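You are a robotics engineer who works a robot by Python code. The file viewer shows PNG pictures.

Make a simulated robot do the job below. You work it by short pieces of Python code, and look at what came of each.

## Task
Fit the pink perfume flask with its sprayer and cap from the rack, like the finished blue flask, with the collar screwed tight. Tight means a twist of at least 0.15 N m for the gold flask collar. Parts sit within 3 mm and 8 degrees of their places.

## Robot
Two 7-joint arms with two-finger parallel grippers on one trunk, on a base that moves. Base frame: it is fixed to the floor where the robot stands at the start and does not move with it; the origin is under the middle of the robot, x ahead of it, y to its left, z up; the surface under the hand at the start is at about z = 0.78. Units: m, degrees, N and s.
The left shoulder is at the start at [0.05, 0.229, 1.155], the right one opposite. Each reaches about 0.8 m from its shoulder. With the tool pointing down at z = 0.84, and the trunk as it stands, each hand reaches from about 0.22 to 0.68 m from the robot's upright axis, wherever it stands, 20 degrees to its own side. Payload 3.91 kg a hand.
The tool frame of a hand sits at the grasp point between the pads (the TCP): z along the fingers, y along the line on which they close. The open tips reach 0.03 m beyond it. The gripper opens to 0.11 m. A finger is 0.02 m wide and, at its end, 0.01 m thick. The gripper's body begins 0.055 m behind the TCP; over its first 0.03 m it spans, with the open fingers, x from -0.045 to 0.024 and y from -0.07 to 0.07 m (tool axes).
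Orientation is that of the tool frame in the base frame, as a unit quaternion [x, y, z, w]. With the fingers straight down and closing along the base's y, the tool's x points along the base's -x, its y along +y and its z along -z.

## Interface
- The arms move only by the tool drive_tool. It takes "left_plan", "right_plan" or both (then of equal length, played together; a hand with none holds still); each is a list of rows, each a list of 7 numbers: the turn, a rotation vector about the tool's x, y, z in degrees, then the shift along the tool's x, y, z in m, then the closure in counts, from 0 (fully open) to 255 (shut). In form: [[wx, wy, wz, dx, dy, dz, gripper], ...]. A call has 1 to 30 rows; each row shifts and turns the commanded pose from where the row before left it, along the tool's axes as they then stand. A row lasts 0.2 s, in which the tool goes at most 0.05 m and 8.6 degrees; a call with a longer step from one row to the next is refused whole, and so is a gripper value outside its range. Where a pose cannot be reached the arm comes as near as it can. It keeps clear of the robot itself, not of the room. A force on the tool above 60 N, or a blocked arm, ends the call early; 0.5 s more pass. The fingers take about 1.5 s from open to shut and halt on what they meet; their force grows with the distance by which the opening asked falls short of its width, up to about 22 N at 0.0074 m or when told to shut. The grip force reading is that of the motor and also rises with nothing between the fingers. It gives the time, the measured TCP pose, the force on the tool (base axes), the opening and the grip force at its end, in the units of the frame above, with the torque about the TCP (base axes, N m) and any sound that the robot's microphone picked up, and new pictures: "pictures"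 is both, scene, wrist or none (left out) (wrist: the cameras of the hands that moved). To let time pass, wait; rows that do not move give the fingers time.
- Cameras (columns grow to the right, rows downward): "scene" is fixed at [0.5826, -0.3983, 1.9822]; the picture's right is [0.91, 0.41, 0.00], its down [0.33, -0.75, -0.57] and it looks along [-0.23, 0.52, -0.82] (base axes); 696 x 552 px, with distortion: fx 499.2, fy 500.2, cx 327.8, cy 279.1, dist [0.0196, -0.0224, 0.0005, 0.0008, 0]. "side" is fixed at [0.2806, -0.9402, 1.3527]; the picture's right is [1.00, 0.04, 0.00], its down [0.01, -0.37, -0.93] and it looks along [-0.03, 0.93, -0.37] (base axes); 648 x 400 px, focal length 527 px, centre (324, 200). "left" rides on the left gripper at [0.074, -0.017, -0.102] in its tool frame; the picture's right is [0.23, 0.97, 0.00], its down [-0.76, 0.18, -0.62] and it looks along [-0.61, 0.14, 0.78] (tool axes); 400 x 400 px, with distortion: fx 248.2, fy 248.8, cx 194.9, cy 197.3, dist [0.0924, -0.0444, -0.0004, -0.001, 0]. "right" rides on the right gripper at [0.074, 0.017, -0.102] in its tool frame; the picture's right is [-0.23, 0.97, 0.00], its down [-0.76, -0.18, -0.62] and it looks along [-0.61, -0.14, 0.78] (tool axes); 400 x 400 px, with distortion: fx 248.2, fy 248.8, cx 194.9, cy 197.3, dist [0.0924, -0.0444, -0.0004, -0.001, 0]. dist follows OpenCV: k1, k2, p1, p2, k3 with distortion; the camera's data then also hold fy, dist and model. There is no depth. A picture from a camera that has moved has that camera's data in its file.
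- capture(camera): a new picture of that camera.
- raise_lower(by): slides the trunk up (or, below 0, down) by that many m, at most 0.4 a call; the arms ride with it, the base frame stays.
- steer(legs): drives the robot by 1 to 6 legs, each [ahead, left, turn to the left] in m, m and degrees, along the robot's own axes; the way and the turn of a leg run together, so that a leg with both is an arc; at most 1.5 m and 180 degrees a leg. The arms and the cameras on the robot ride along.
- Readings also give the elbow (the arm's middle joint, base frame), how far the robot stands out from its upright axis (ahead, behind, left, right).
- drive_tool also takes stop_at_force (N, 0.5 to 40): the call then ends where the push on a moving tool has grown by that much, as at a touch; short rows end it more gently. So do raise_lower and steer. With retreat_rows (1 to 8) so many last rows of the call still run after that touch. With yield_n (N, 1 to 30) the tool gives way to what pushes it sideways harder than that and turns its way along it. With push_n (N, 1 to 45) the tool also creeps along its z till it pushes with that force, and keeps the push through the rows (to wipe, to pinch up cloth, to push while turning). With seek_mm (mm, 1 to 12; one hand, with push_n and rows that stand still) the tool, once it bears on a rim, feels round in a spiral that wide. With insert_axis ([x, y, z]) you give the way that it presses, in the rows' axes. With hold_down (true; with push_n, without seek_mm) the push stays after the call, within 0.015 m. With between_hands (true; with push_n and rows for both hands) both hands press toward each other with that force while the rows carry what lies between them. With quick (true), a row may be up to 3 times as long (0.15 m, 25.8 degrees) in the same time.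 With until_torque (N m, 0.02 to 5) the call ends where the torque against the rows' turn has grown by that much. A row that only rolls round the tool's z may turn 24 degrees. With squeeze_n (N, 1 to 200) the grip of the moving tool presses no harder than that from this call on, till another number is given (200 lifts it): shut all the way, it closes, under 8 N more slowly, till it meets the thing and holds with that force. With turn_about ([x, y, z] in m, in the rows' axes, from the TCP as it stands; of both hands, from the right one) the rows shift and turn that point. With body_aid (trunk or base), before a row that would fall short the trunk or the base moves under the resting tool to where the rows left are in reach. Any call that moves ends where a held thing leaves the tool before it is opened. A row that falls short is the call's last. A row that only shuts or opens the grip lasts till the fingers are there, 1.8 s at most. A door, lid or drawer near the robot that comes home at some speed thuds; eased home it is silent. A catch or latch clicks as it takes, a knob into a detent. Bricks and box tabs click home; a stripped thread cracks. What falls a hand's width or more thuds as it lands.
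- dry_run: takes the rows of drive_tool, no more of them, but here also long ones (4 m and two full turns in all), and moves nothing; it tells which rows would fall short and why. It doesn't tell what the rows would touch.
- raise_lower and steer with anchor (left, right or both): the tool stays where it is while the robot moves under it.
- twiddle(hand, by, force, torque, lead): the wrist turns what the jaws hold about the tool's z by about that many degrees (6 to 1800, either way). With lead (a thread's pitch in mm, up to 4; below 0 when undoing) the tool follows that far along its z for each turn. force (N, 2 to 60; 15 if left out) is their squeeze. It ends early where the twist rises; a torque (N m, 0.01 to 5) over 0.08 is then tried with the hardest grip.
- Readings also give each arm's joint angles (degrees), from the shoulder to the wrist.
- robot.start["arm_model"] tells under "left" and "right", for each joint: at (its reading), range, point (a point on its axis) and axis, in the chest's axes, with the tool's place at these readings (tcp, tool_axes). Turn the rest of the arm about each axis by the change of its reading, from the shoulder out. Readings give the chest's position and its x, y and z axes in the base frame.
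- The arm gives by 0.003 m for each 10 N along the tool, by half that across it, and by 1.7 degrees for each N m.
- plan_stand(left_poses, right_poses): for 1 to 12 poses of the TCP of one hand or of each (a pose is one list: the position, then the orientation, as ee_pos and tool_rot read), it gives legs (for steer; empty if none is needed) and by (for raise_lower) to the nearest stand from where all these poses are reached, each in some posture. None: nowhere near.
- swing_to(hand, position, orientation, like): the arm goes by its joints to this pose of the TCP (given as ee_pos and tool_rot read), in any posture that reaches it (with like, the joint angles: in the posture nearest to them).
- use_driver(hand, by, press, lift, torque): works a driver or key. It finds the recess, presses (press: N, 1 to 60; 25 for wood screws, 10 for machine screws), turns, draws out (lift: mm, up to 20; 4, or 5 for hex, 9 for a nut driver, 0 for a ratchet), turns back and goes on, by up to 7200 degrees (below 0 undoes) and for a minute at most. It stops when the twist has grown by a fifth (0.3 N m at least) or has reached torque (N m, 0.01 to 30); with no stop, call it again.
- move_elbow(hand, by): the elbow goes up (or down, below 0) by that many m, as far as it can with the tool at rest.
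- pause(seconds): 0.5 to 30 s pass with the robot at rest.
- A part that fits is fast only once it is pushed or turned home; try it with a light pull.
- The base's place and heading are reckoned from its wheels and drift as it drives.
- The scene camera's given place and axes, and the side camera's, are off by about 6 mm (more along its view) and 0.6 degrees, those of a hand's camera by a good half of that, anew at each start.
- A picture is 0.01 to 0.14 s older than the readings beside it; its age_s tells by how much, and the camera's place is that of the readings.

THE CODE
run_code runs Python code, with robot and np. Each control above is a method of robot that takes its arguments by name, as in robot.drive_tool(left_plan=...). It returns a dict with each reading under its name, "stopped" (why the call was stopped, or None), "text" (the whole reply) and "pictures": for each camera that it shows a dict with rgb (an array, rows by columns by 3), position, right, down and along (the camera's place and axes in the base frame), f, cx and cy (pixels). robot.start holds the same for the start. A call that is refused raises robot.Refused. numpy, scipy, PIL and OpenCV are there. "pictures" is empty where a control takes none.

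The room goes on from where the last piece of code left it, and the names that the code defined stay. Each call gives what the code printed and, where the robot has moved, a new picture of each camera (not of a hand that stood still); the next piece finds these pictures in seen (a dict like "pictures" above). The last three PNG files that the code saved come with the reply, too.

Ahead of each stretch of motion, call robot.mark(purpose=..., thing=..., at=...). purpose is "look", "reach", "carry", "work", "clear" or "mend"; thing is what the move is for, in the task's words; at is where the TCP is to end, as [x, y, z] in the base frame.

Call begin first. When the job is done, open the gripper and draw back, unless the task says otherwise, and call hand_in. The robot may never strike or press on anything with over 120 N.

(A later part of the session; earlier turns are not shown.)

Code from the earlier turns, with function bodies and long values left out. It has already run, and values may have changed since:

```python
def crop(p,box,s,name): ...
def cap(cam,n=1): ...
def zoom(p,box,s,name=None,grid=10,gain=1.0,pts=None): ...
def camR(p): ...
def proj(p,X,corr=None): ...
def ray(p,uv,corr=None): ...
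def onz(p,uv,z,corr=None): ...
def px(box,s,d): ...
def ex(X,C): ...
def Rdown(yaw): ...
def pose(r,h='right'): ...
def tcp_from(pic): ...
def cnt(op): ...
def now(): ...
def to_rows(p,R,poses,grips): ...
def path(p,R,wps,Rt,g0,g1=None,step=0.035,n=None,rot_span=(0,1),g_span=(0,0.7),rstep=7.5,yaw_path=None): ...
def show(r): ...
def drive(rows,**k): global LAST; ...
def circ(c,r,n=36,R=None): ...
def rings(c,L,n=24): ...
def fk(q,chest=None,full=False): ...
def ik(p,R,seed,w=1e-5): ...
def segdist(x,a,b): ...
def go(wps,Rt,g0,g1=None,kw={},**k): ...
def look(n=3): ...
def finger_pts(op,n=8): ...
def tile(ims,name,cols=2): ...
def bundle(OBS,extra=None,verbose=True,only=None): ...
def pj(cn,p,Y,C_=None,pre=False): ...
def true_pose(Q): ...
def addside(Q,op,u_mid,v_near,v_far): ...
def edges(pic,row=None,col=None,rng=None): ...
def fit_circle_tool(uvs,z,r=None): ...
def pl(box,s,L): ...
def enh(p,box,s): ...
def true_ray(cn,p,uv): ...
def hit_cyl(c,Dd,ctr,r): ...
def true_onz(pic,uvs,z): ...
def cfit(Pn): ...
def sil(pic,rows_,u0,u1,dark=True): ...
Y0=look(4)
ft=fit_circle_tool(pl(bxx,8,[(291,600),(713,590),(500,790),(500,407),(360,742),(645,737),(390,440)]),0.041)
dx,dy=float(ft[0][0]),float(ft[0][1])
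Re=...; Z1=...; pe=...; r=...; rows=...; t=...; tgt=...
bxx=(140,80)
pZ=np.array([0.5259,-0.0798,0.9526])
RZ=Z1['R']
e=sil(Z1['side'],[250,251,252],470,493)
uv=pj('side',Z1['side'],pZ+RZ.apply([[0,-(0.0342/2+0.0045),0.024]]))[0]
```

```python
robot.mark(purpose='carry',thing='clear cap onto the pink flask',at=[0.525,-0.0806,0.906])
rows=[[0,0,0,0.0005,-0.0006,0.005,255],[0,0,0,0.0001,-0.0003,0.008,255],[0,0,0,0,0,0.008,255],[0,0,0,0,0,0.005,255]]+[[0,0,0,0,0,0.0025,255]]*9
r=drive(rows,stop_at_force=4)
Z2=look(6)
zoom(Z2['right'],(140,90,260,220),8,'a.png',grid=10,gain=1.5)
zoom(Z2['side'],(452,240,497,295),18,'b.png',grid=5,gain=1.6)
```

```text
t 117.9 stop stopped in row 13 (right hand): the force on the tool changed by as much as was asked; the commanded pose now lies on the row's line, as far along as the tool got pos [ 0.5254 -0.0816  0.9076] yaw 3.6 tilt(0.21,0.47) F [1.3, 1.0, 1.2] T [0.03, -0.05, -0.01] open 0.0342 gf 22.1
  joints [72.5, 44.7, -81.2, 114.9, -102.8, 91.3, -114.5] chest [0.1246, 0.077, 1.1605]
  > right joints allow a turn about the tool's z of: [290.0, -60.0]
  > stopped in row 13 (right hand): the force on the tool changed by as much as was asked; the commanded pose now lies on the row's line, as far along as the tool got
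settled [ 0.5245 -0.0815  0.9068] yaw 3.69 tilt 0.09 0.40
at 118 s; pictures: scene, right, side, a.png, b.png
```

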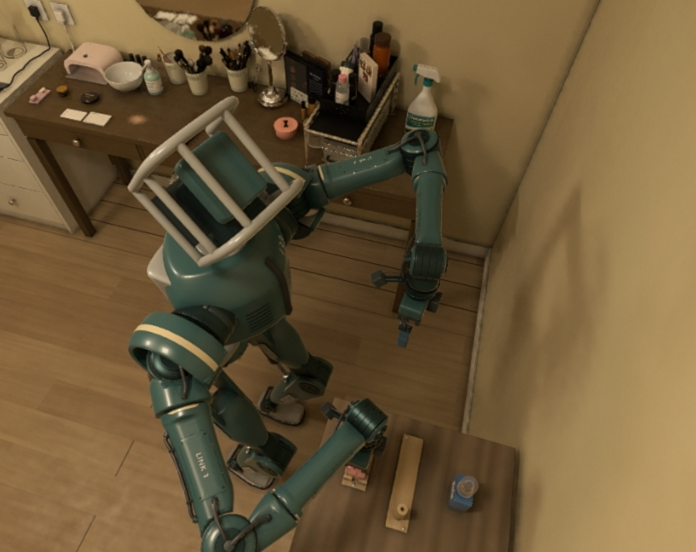

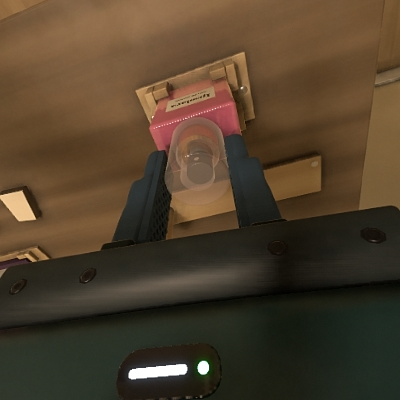

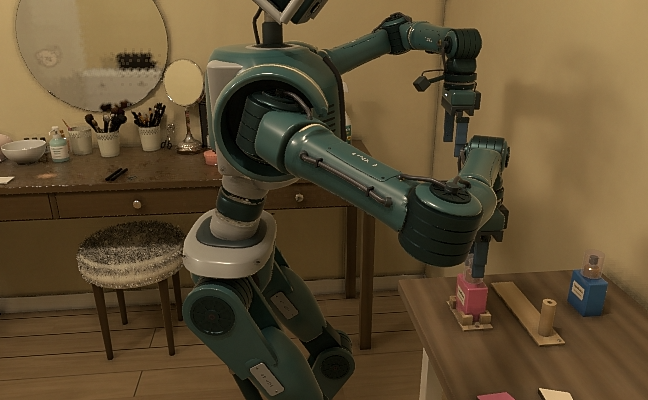

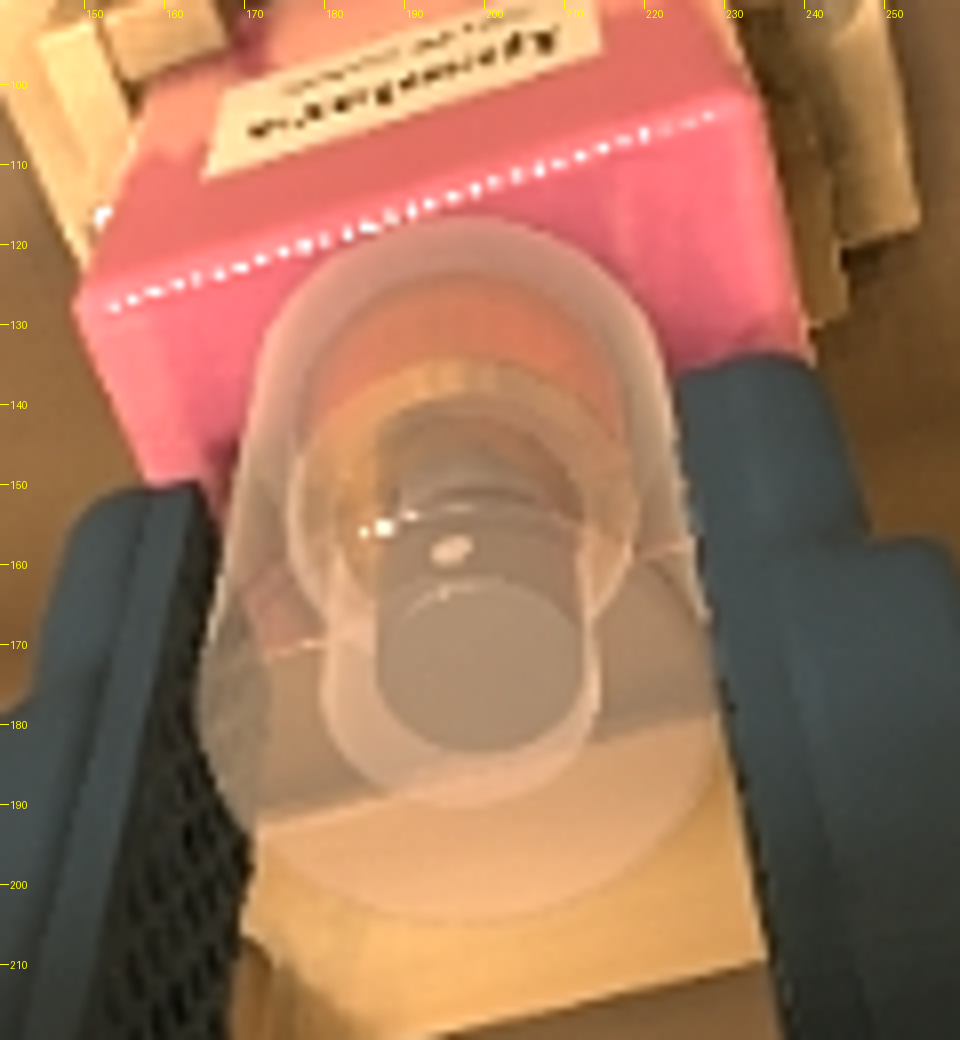

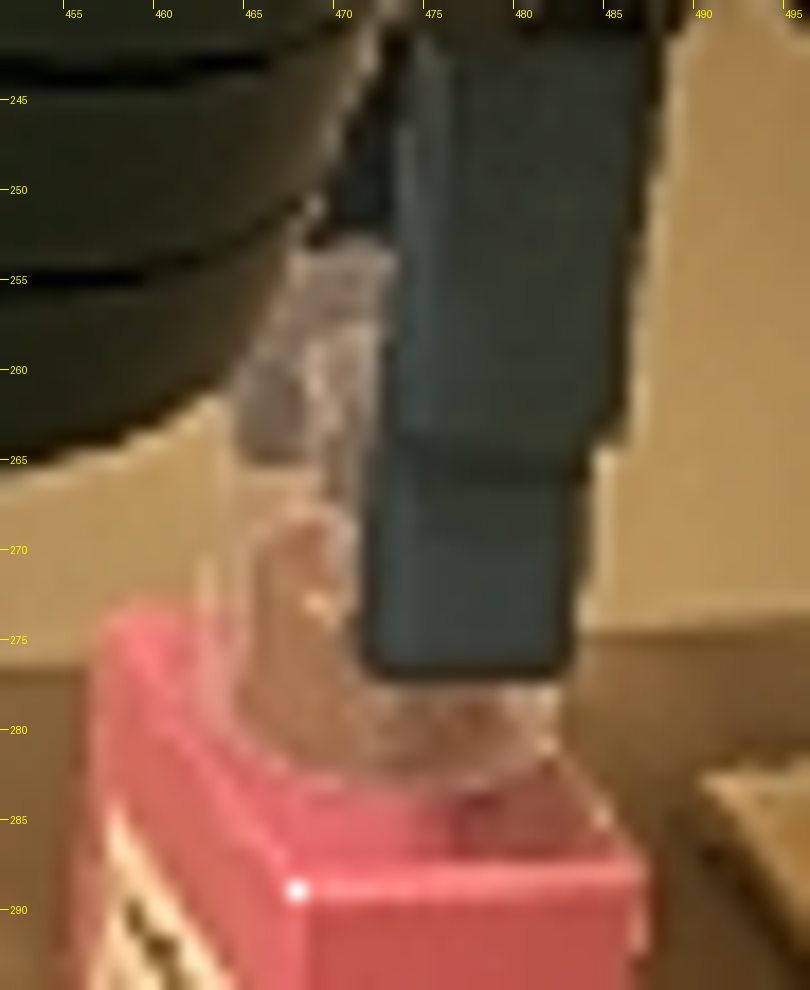

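```python
robot.mark(purpose='work',thing='clear cap, pressed home',at=[0.525,-0.081,0.905])
r=drive([[0,0,0,0,0,0,255]]*8,push_n=15); print(r.get('right_mean force'))
Z3=look(6)
zoom(Z3['right'],(140,90,260,220),8,'a.png',grid=10,gain=1.5)
zoom(Z3['side'],(452,240,497,295),18,'b.png',grid=5,gain=1.6)
```

```text
t 119.7 stop None pos [ 0.5247 -0.0807  0.9068] yaw 3.7 tilt(0.34,0.13) F [0.4, 0.7, 14.5] T [-0.12, 0.03, -0.01] open 0.0342 gf 22.0
  joints [72.4, 44.5, -81.3, 114.7, -103.1, 91.4, -114.5] chest [0.1227, 0.0755, 1.1594]
  > right joints allow a turn about the tool's z of: [290.0, -60.0]
  > heard: snap
[1.3, 0.24, 13.28]
settled [ 0.5242 -0.0803  0.9068] yaw 3.62 tilt 0.38 0.31
at 120 s; pictures: scene, side, a.png, b.png
```

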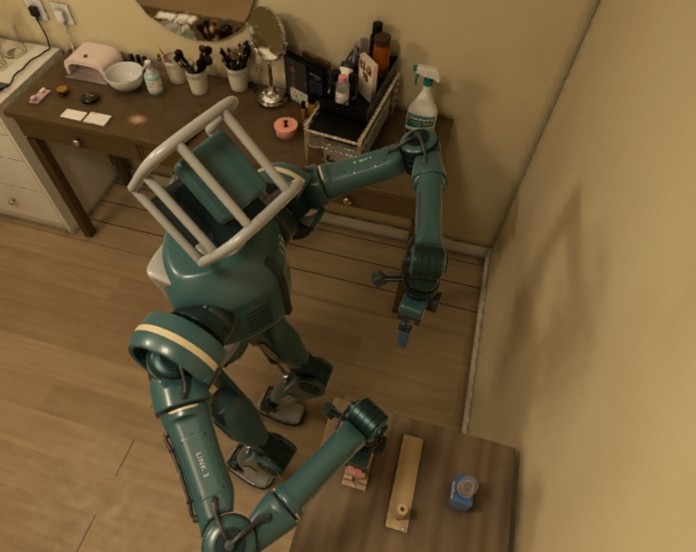

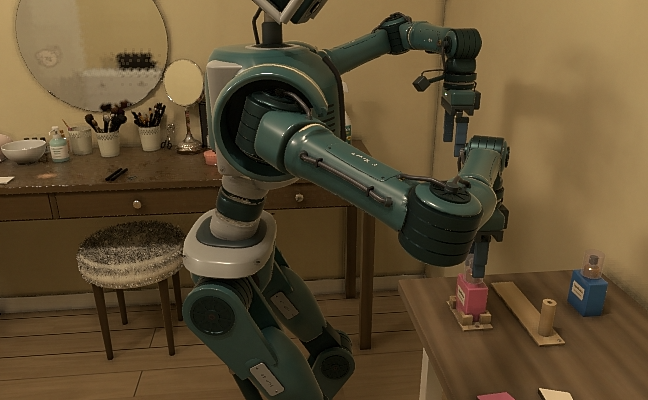

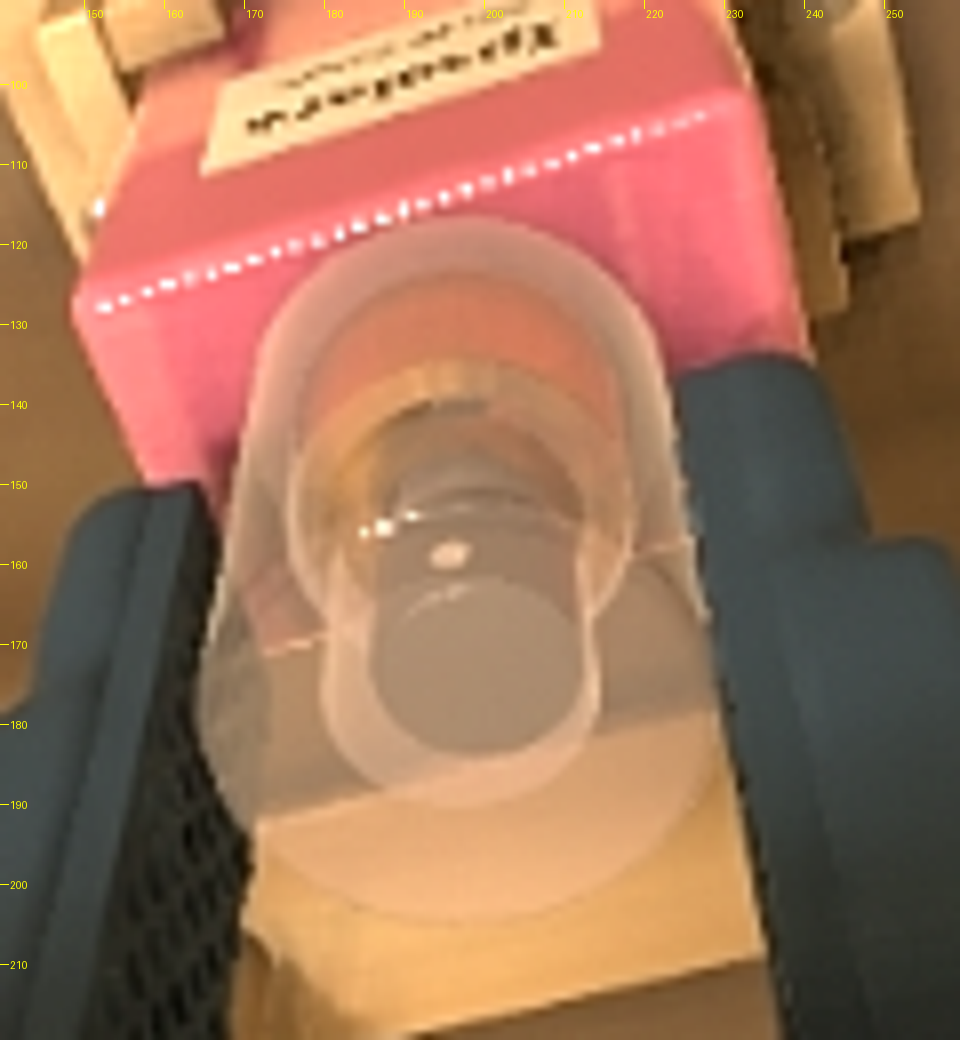

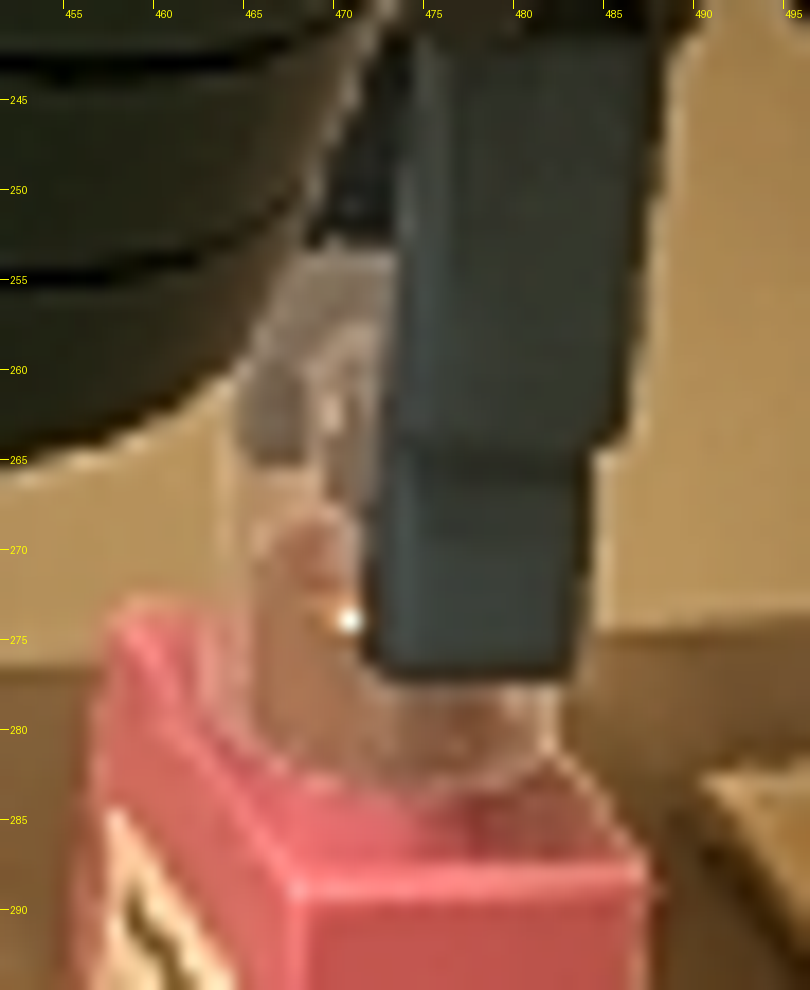

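```python
robot.mark(purpose='clear',thing='finished pink flask',at=[0.505,-0.105,1.03])
rows=[[0,0,0,0,0,-0.003,cnt(0.041)],[0,0,0,0,0,-0.002,cnt(0.05)],[0,0,0,0,0,-0.012,cnt(0.06)],[0,0,0,0,0,-0.02,cnt(0.07)],[0,0,0,0.003,-0.003,-0.026,cnt(0.08)],[0,0,0,0.006,-0.007,-0.028,cnt(0.09)],[0,0,0,0.007,-0.008,-0.024,cnt(0.1)],[0,0,0,0.004,-0.005,-0.012,0]]
t=robot.dry_run(right_plan=rows)['text']; print(t)
if 'every row' in t:
    r=drive(rows)
    ZZ=look(10); SC=cap('scene',4)
    # same model on both flasks; the blue one stands on the table, 4 mm lower
    mod=[(0.0171,0.9030),(0.0171,0.8578),(0.007,0.8965),(0.007,0.8835),(0.0104,0.876)]
    Mp=np.vstack([circ([0.5243,-0.0804,z],r_,30) for r_,z in mod]); Mb=np.vstack([circ([0.7522,-0.049,z-0.004],r_,30) for r_,z in mod])
    tile([zoom(ZZ['side'],(452,245,497,300),12,None,grid=5,gain=1.5),zoom(ZZ['side'],(568,240,613,295),12,None,grid=5,gain=1.5),zoom(ZZ['side'],(452,245,497,300),12,None,grid=5,gain=1.5,pts=pj('side',ZZ['side'],Mp)),zoom(ZZ['side'],(568,240,613,295),12,None,grid=5,gain=1.5,pts=pj('side',ZZ['side'],Mb))],'a.png')
    zoom(ZZ['right'],(150,30,330,230),5,'b.png',grid=20,gain=1.3)
```

```text
every row is in reach
t 121.7 stop None pos [ 0.5033 -0.1072  1.0284] yaw 3.6 tilt(-0.01,0.34) F [-0.5, -0.1, -0.1] T [0.01, 0.01, 0.01] open 0.1102 gf 0.0
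  joints [83.8, 49.2, -71.3, 120.0, -86.3, 103.9, -112.9] chest [0.1237, 0.0758, 1.1605]
  > right joints allow a turn about the tool's z of: [280.0, -50.0]
settled [ 0.5048 -0.1057  1.0266] yaw 3.66 tilt -0.09 0.28
at 122 s; pictures: scene, right, side, a.png, b.png
```

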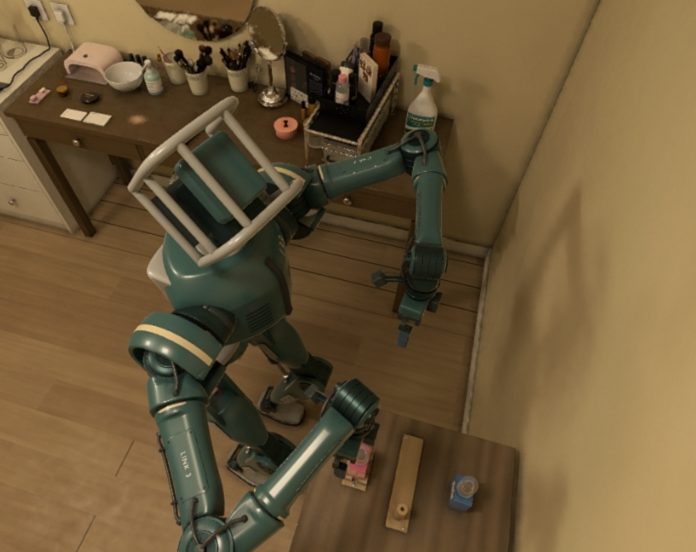

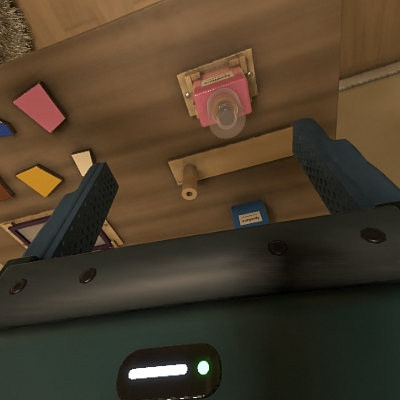

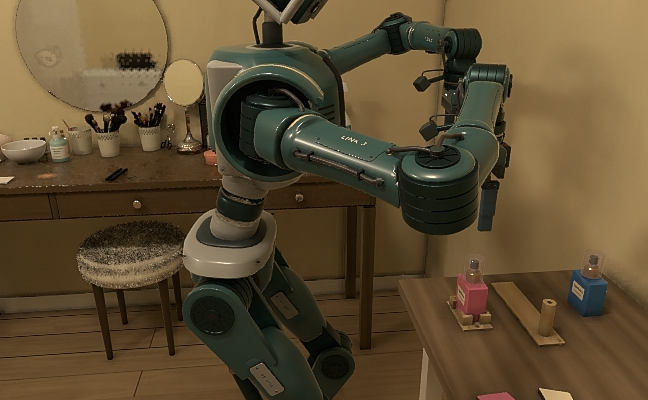

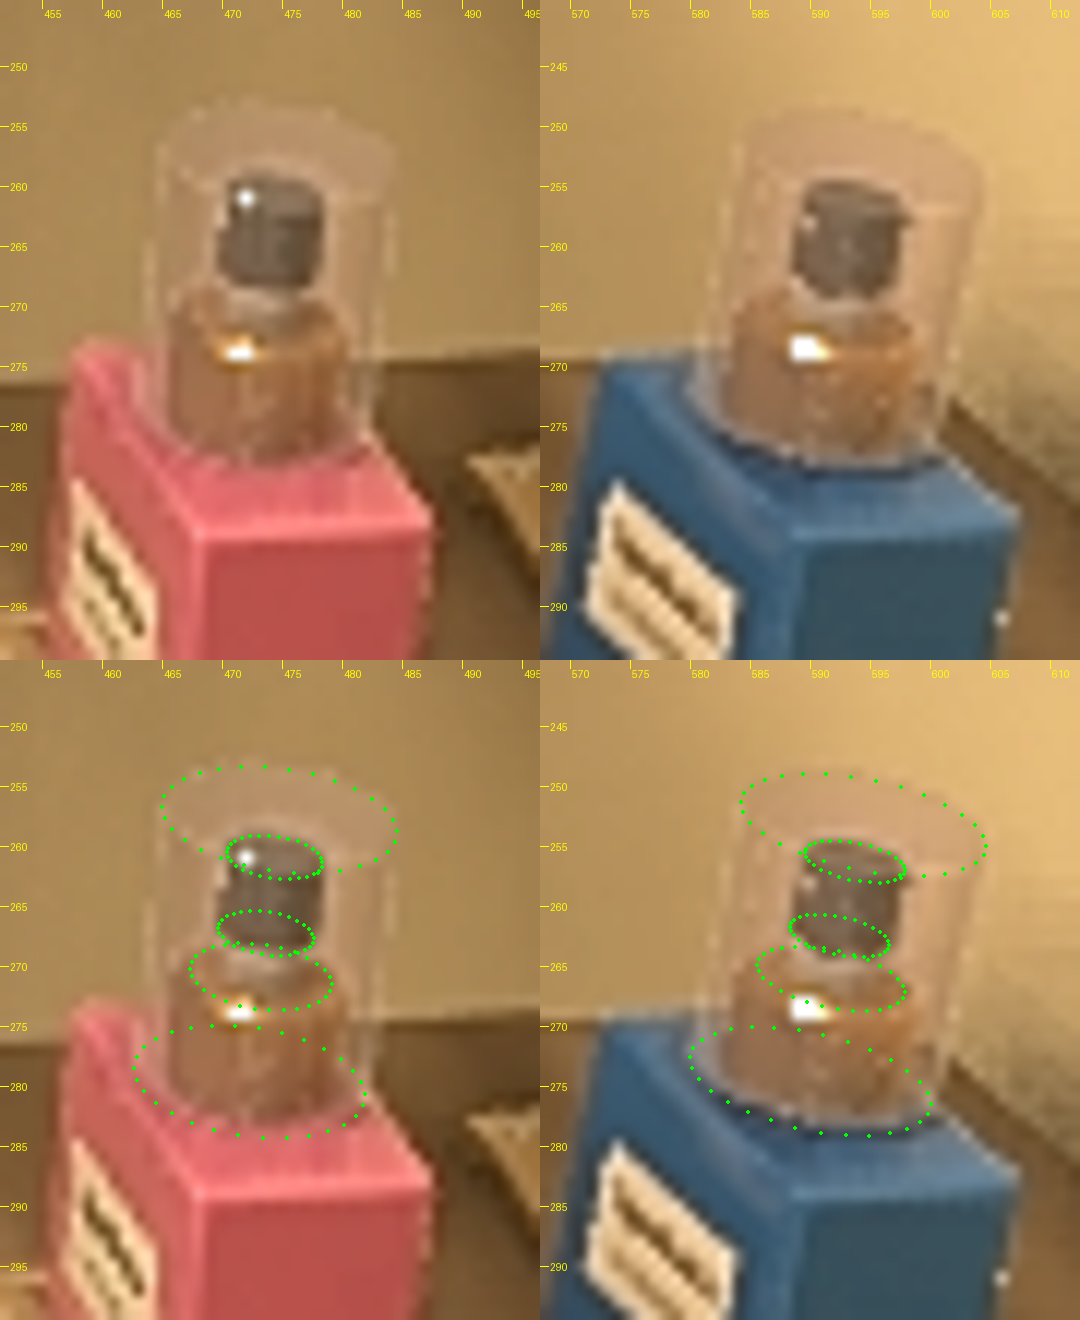

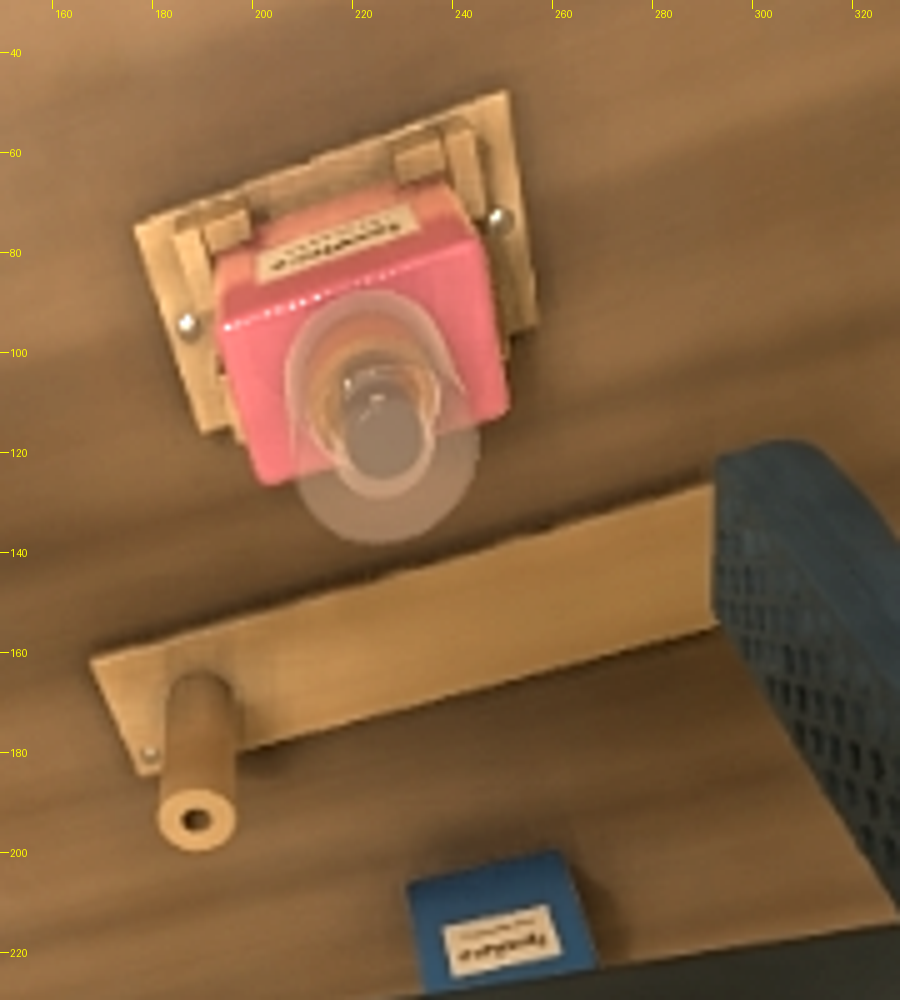

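Request:
hand_in()

```text
Handed in.
```

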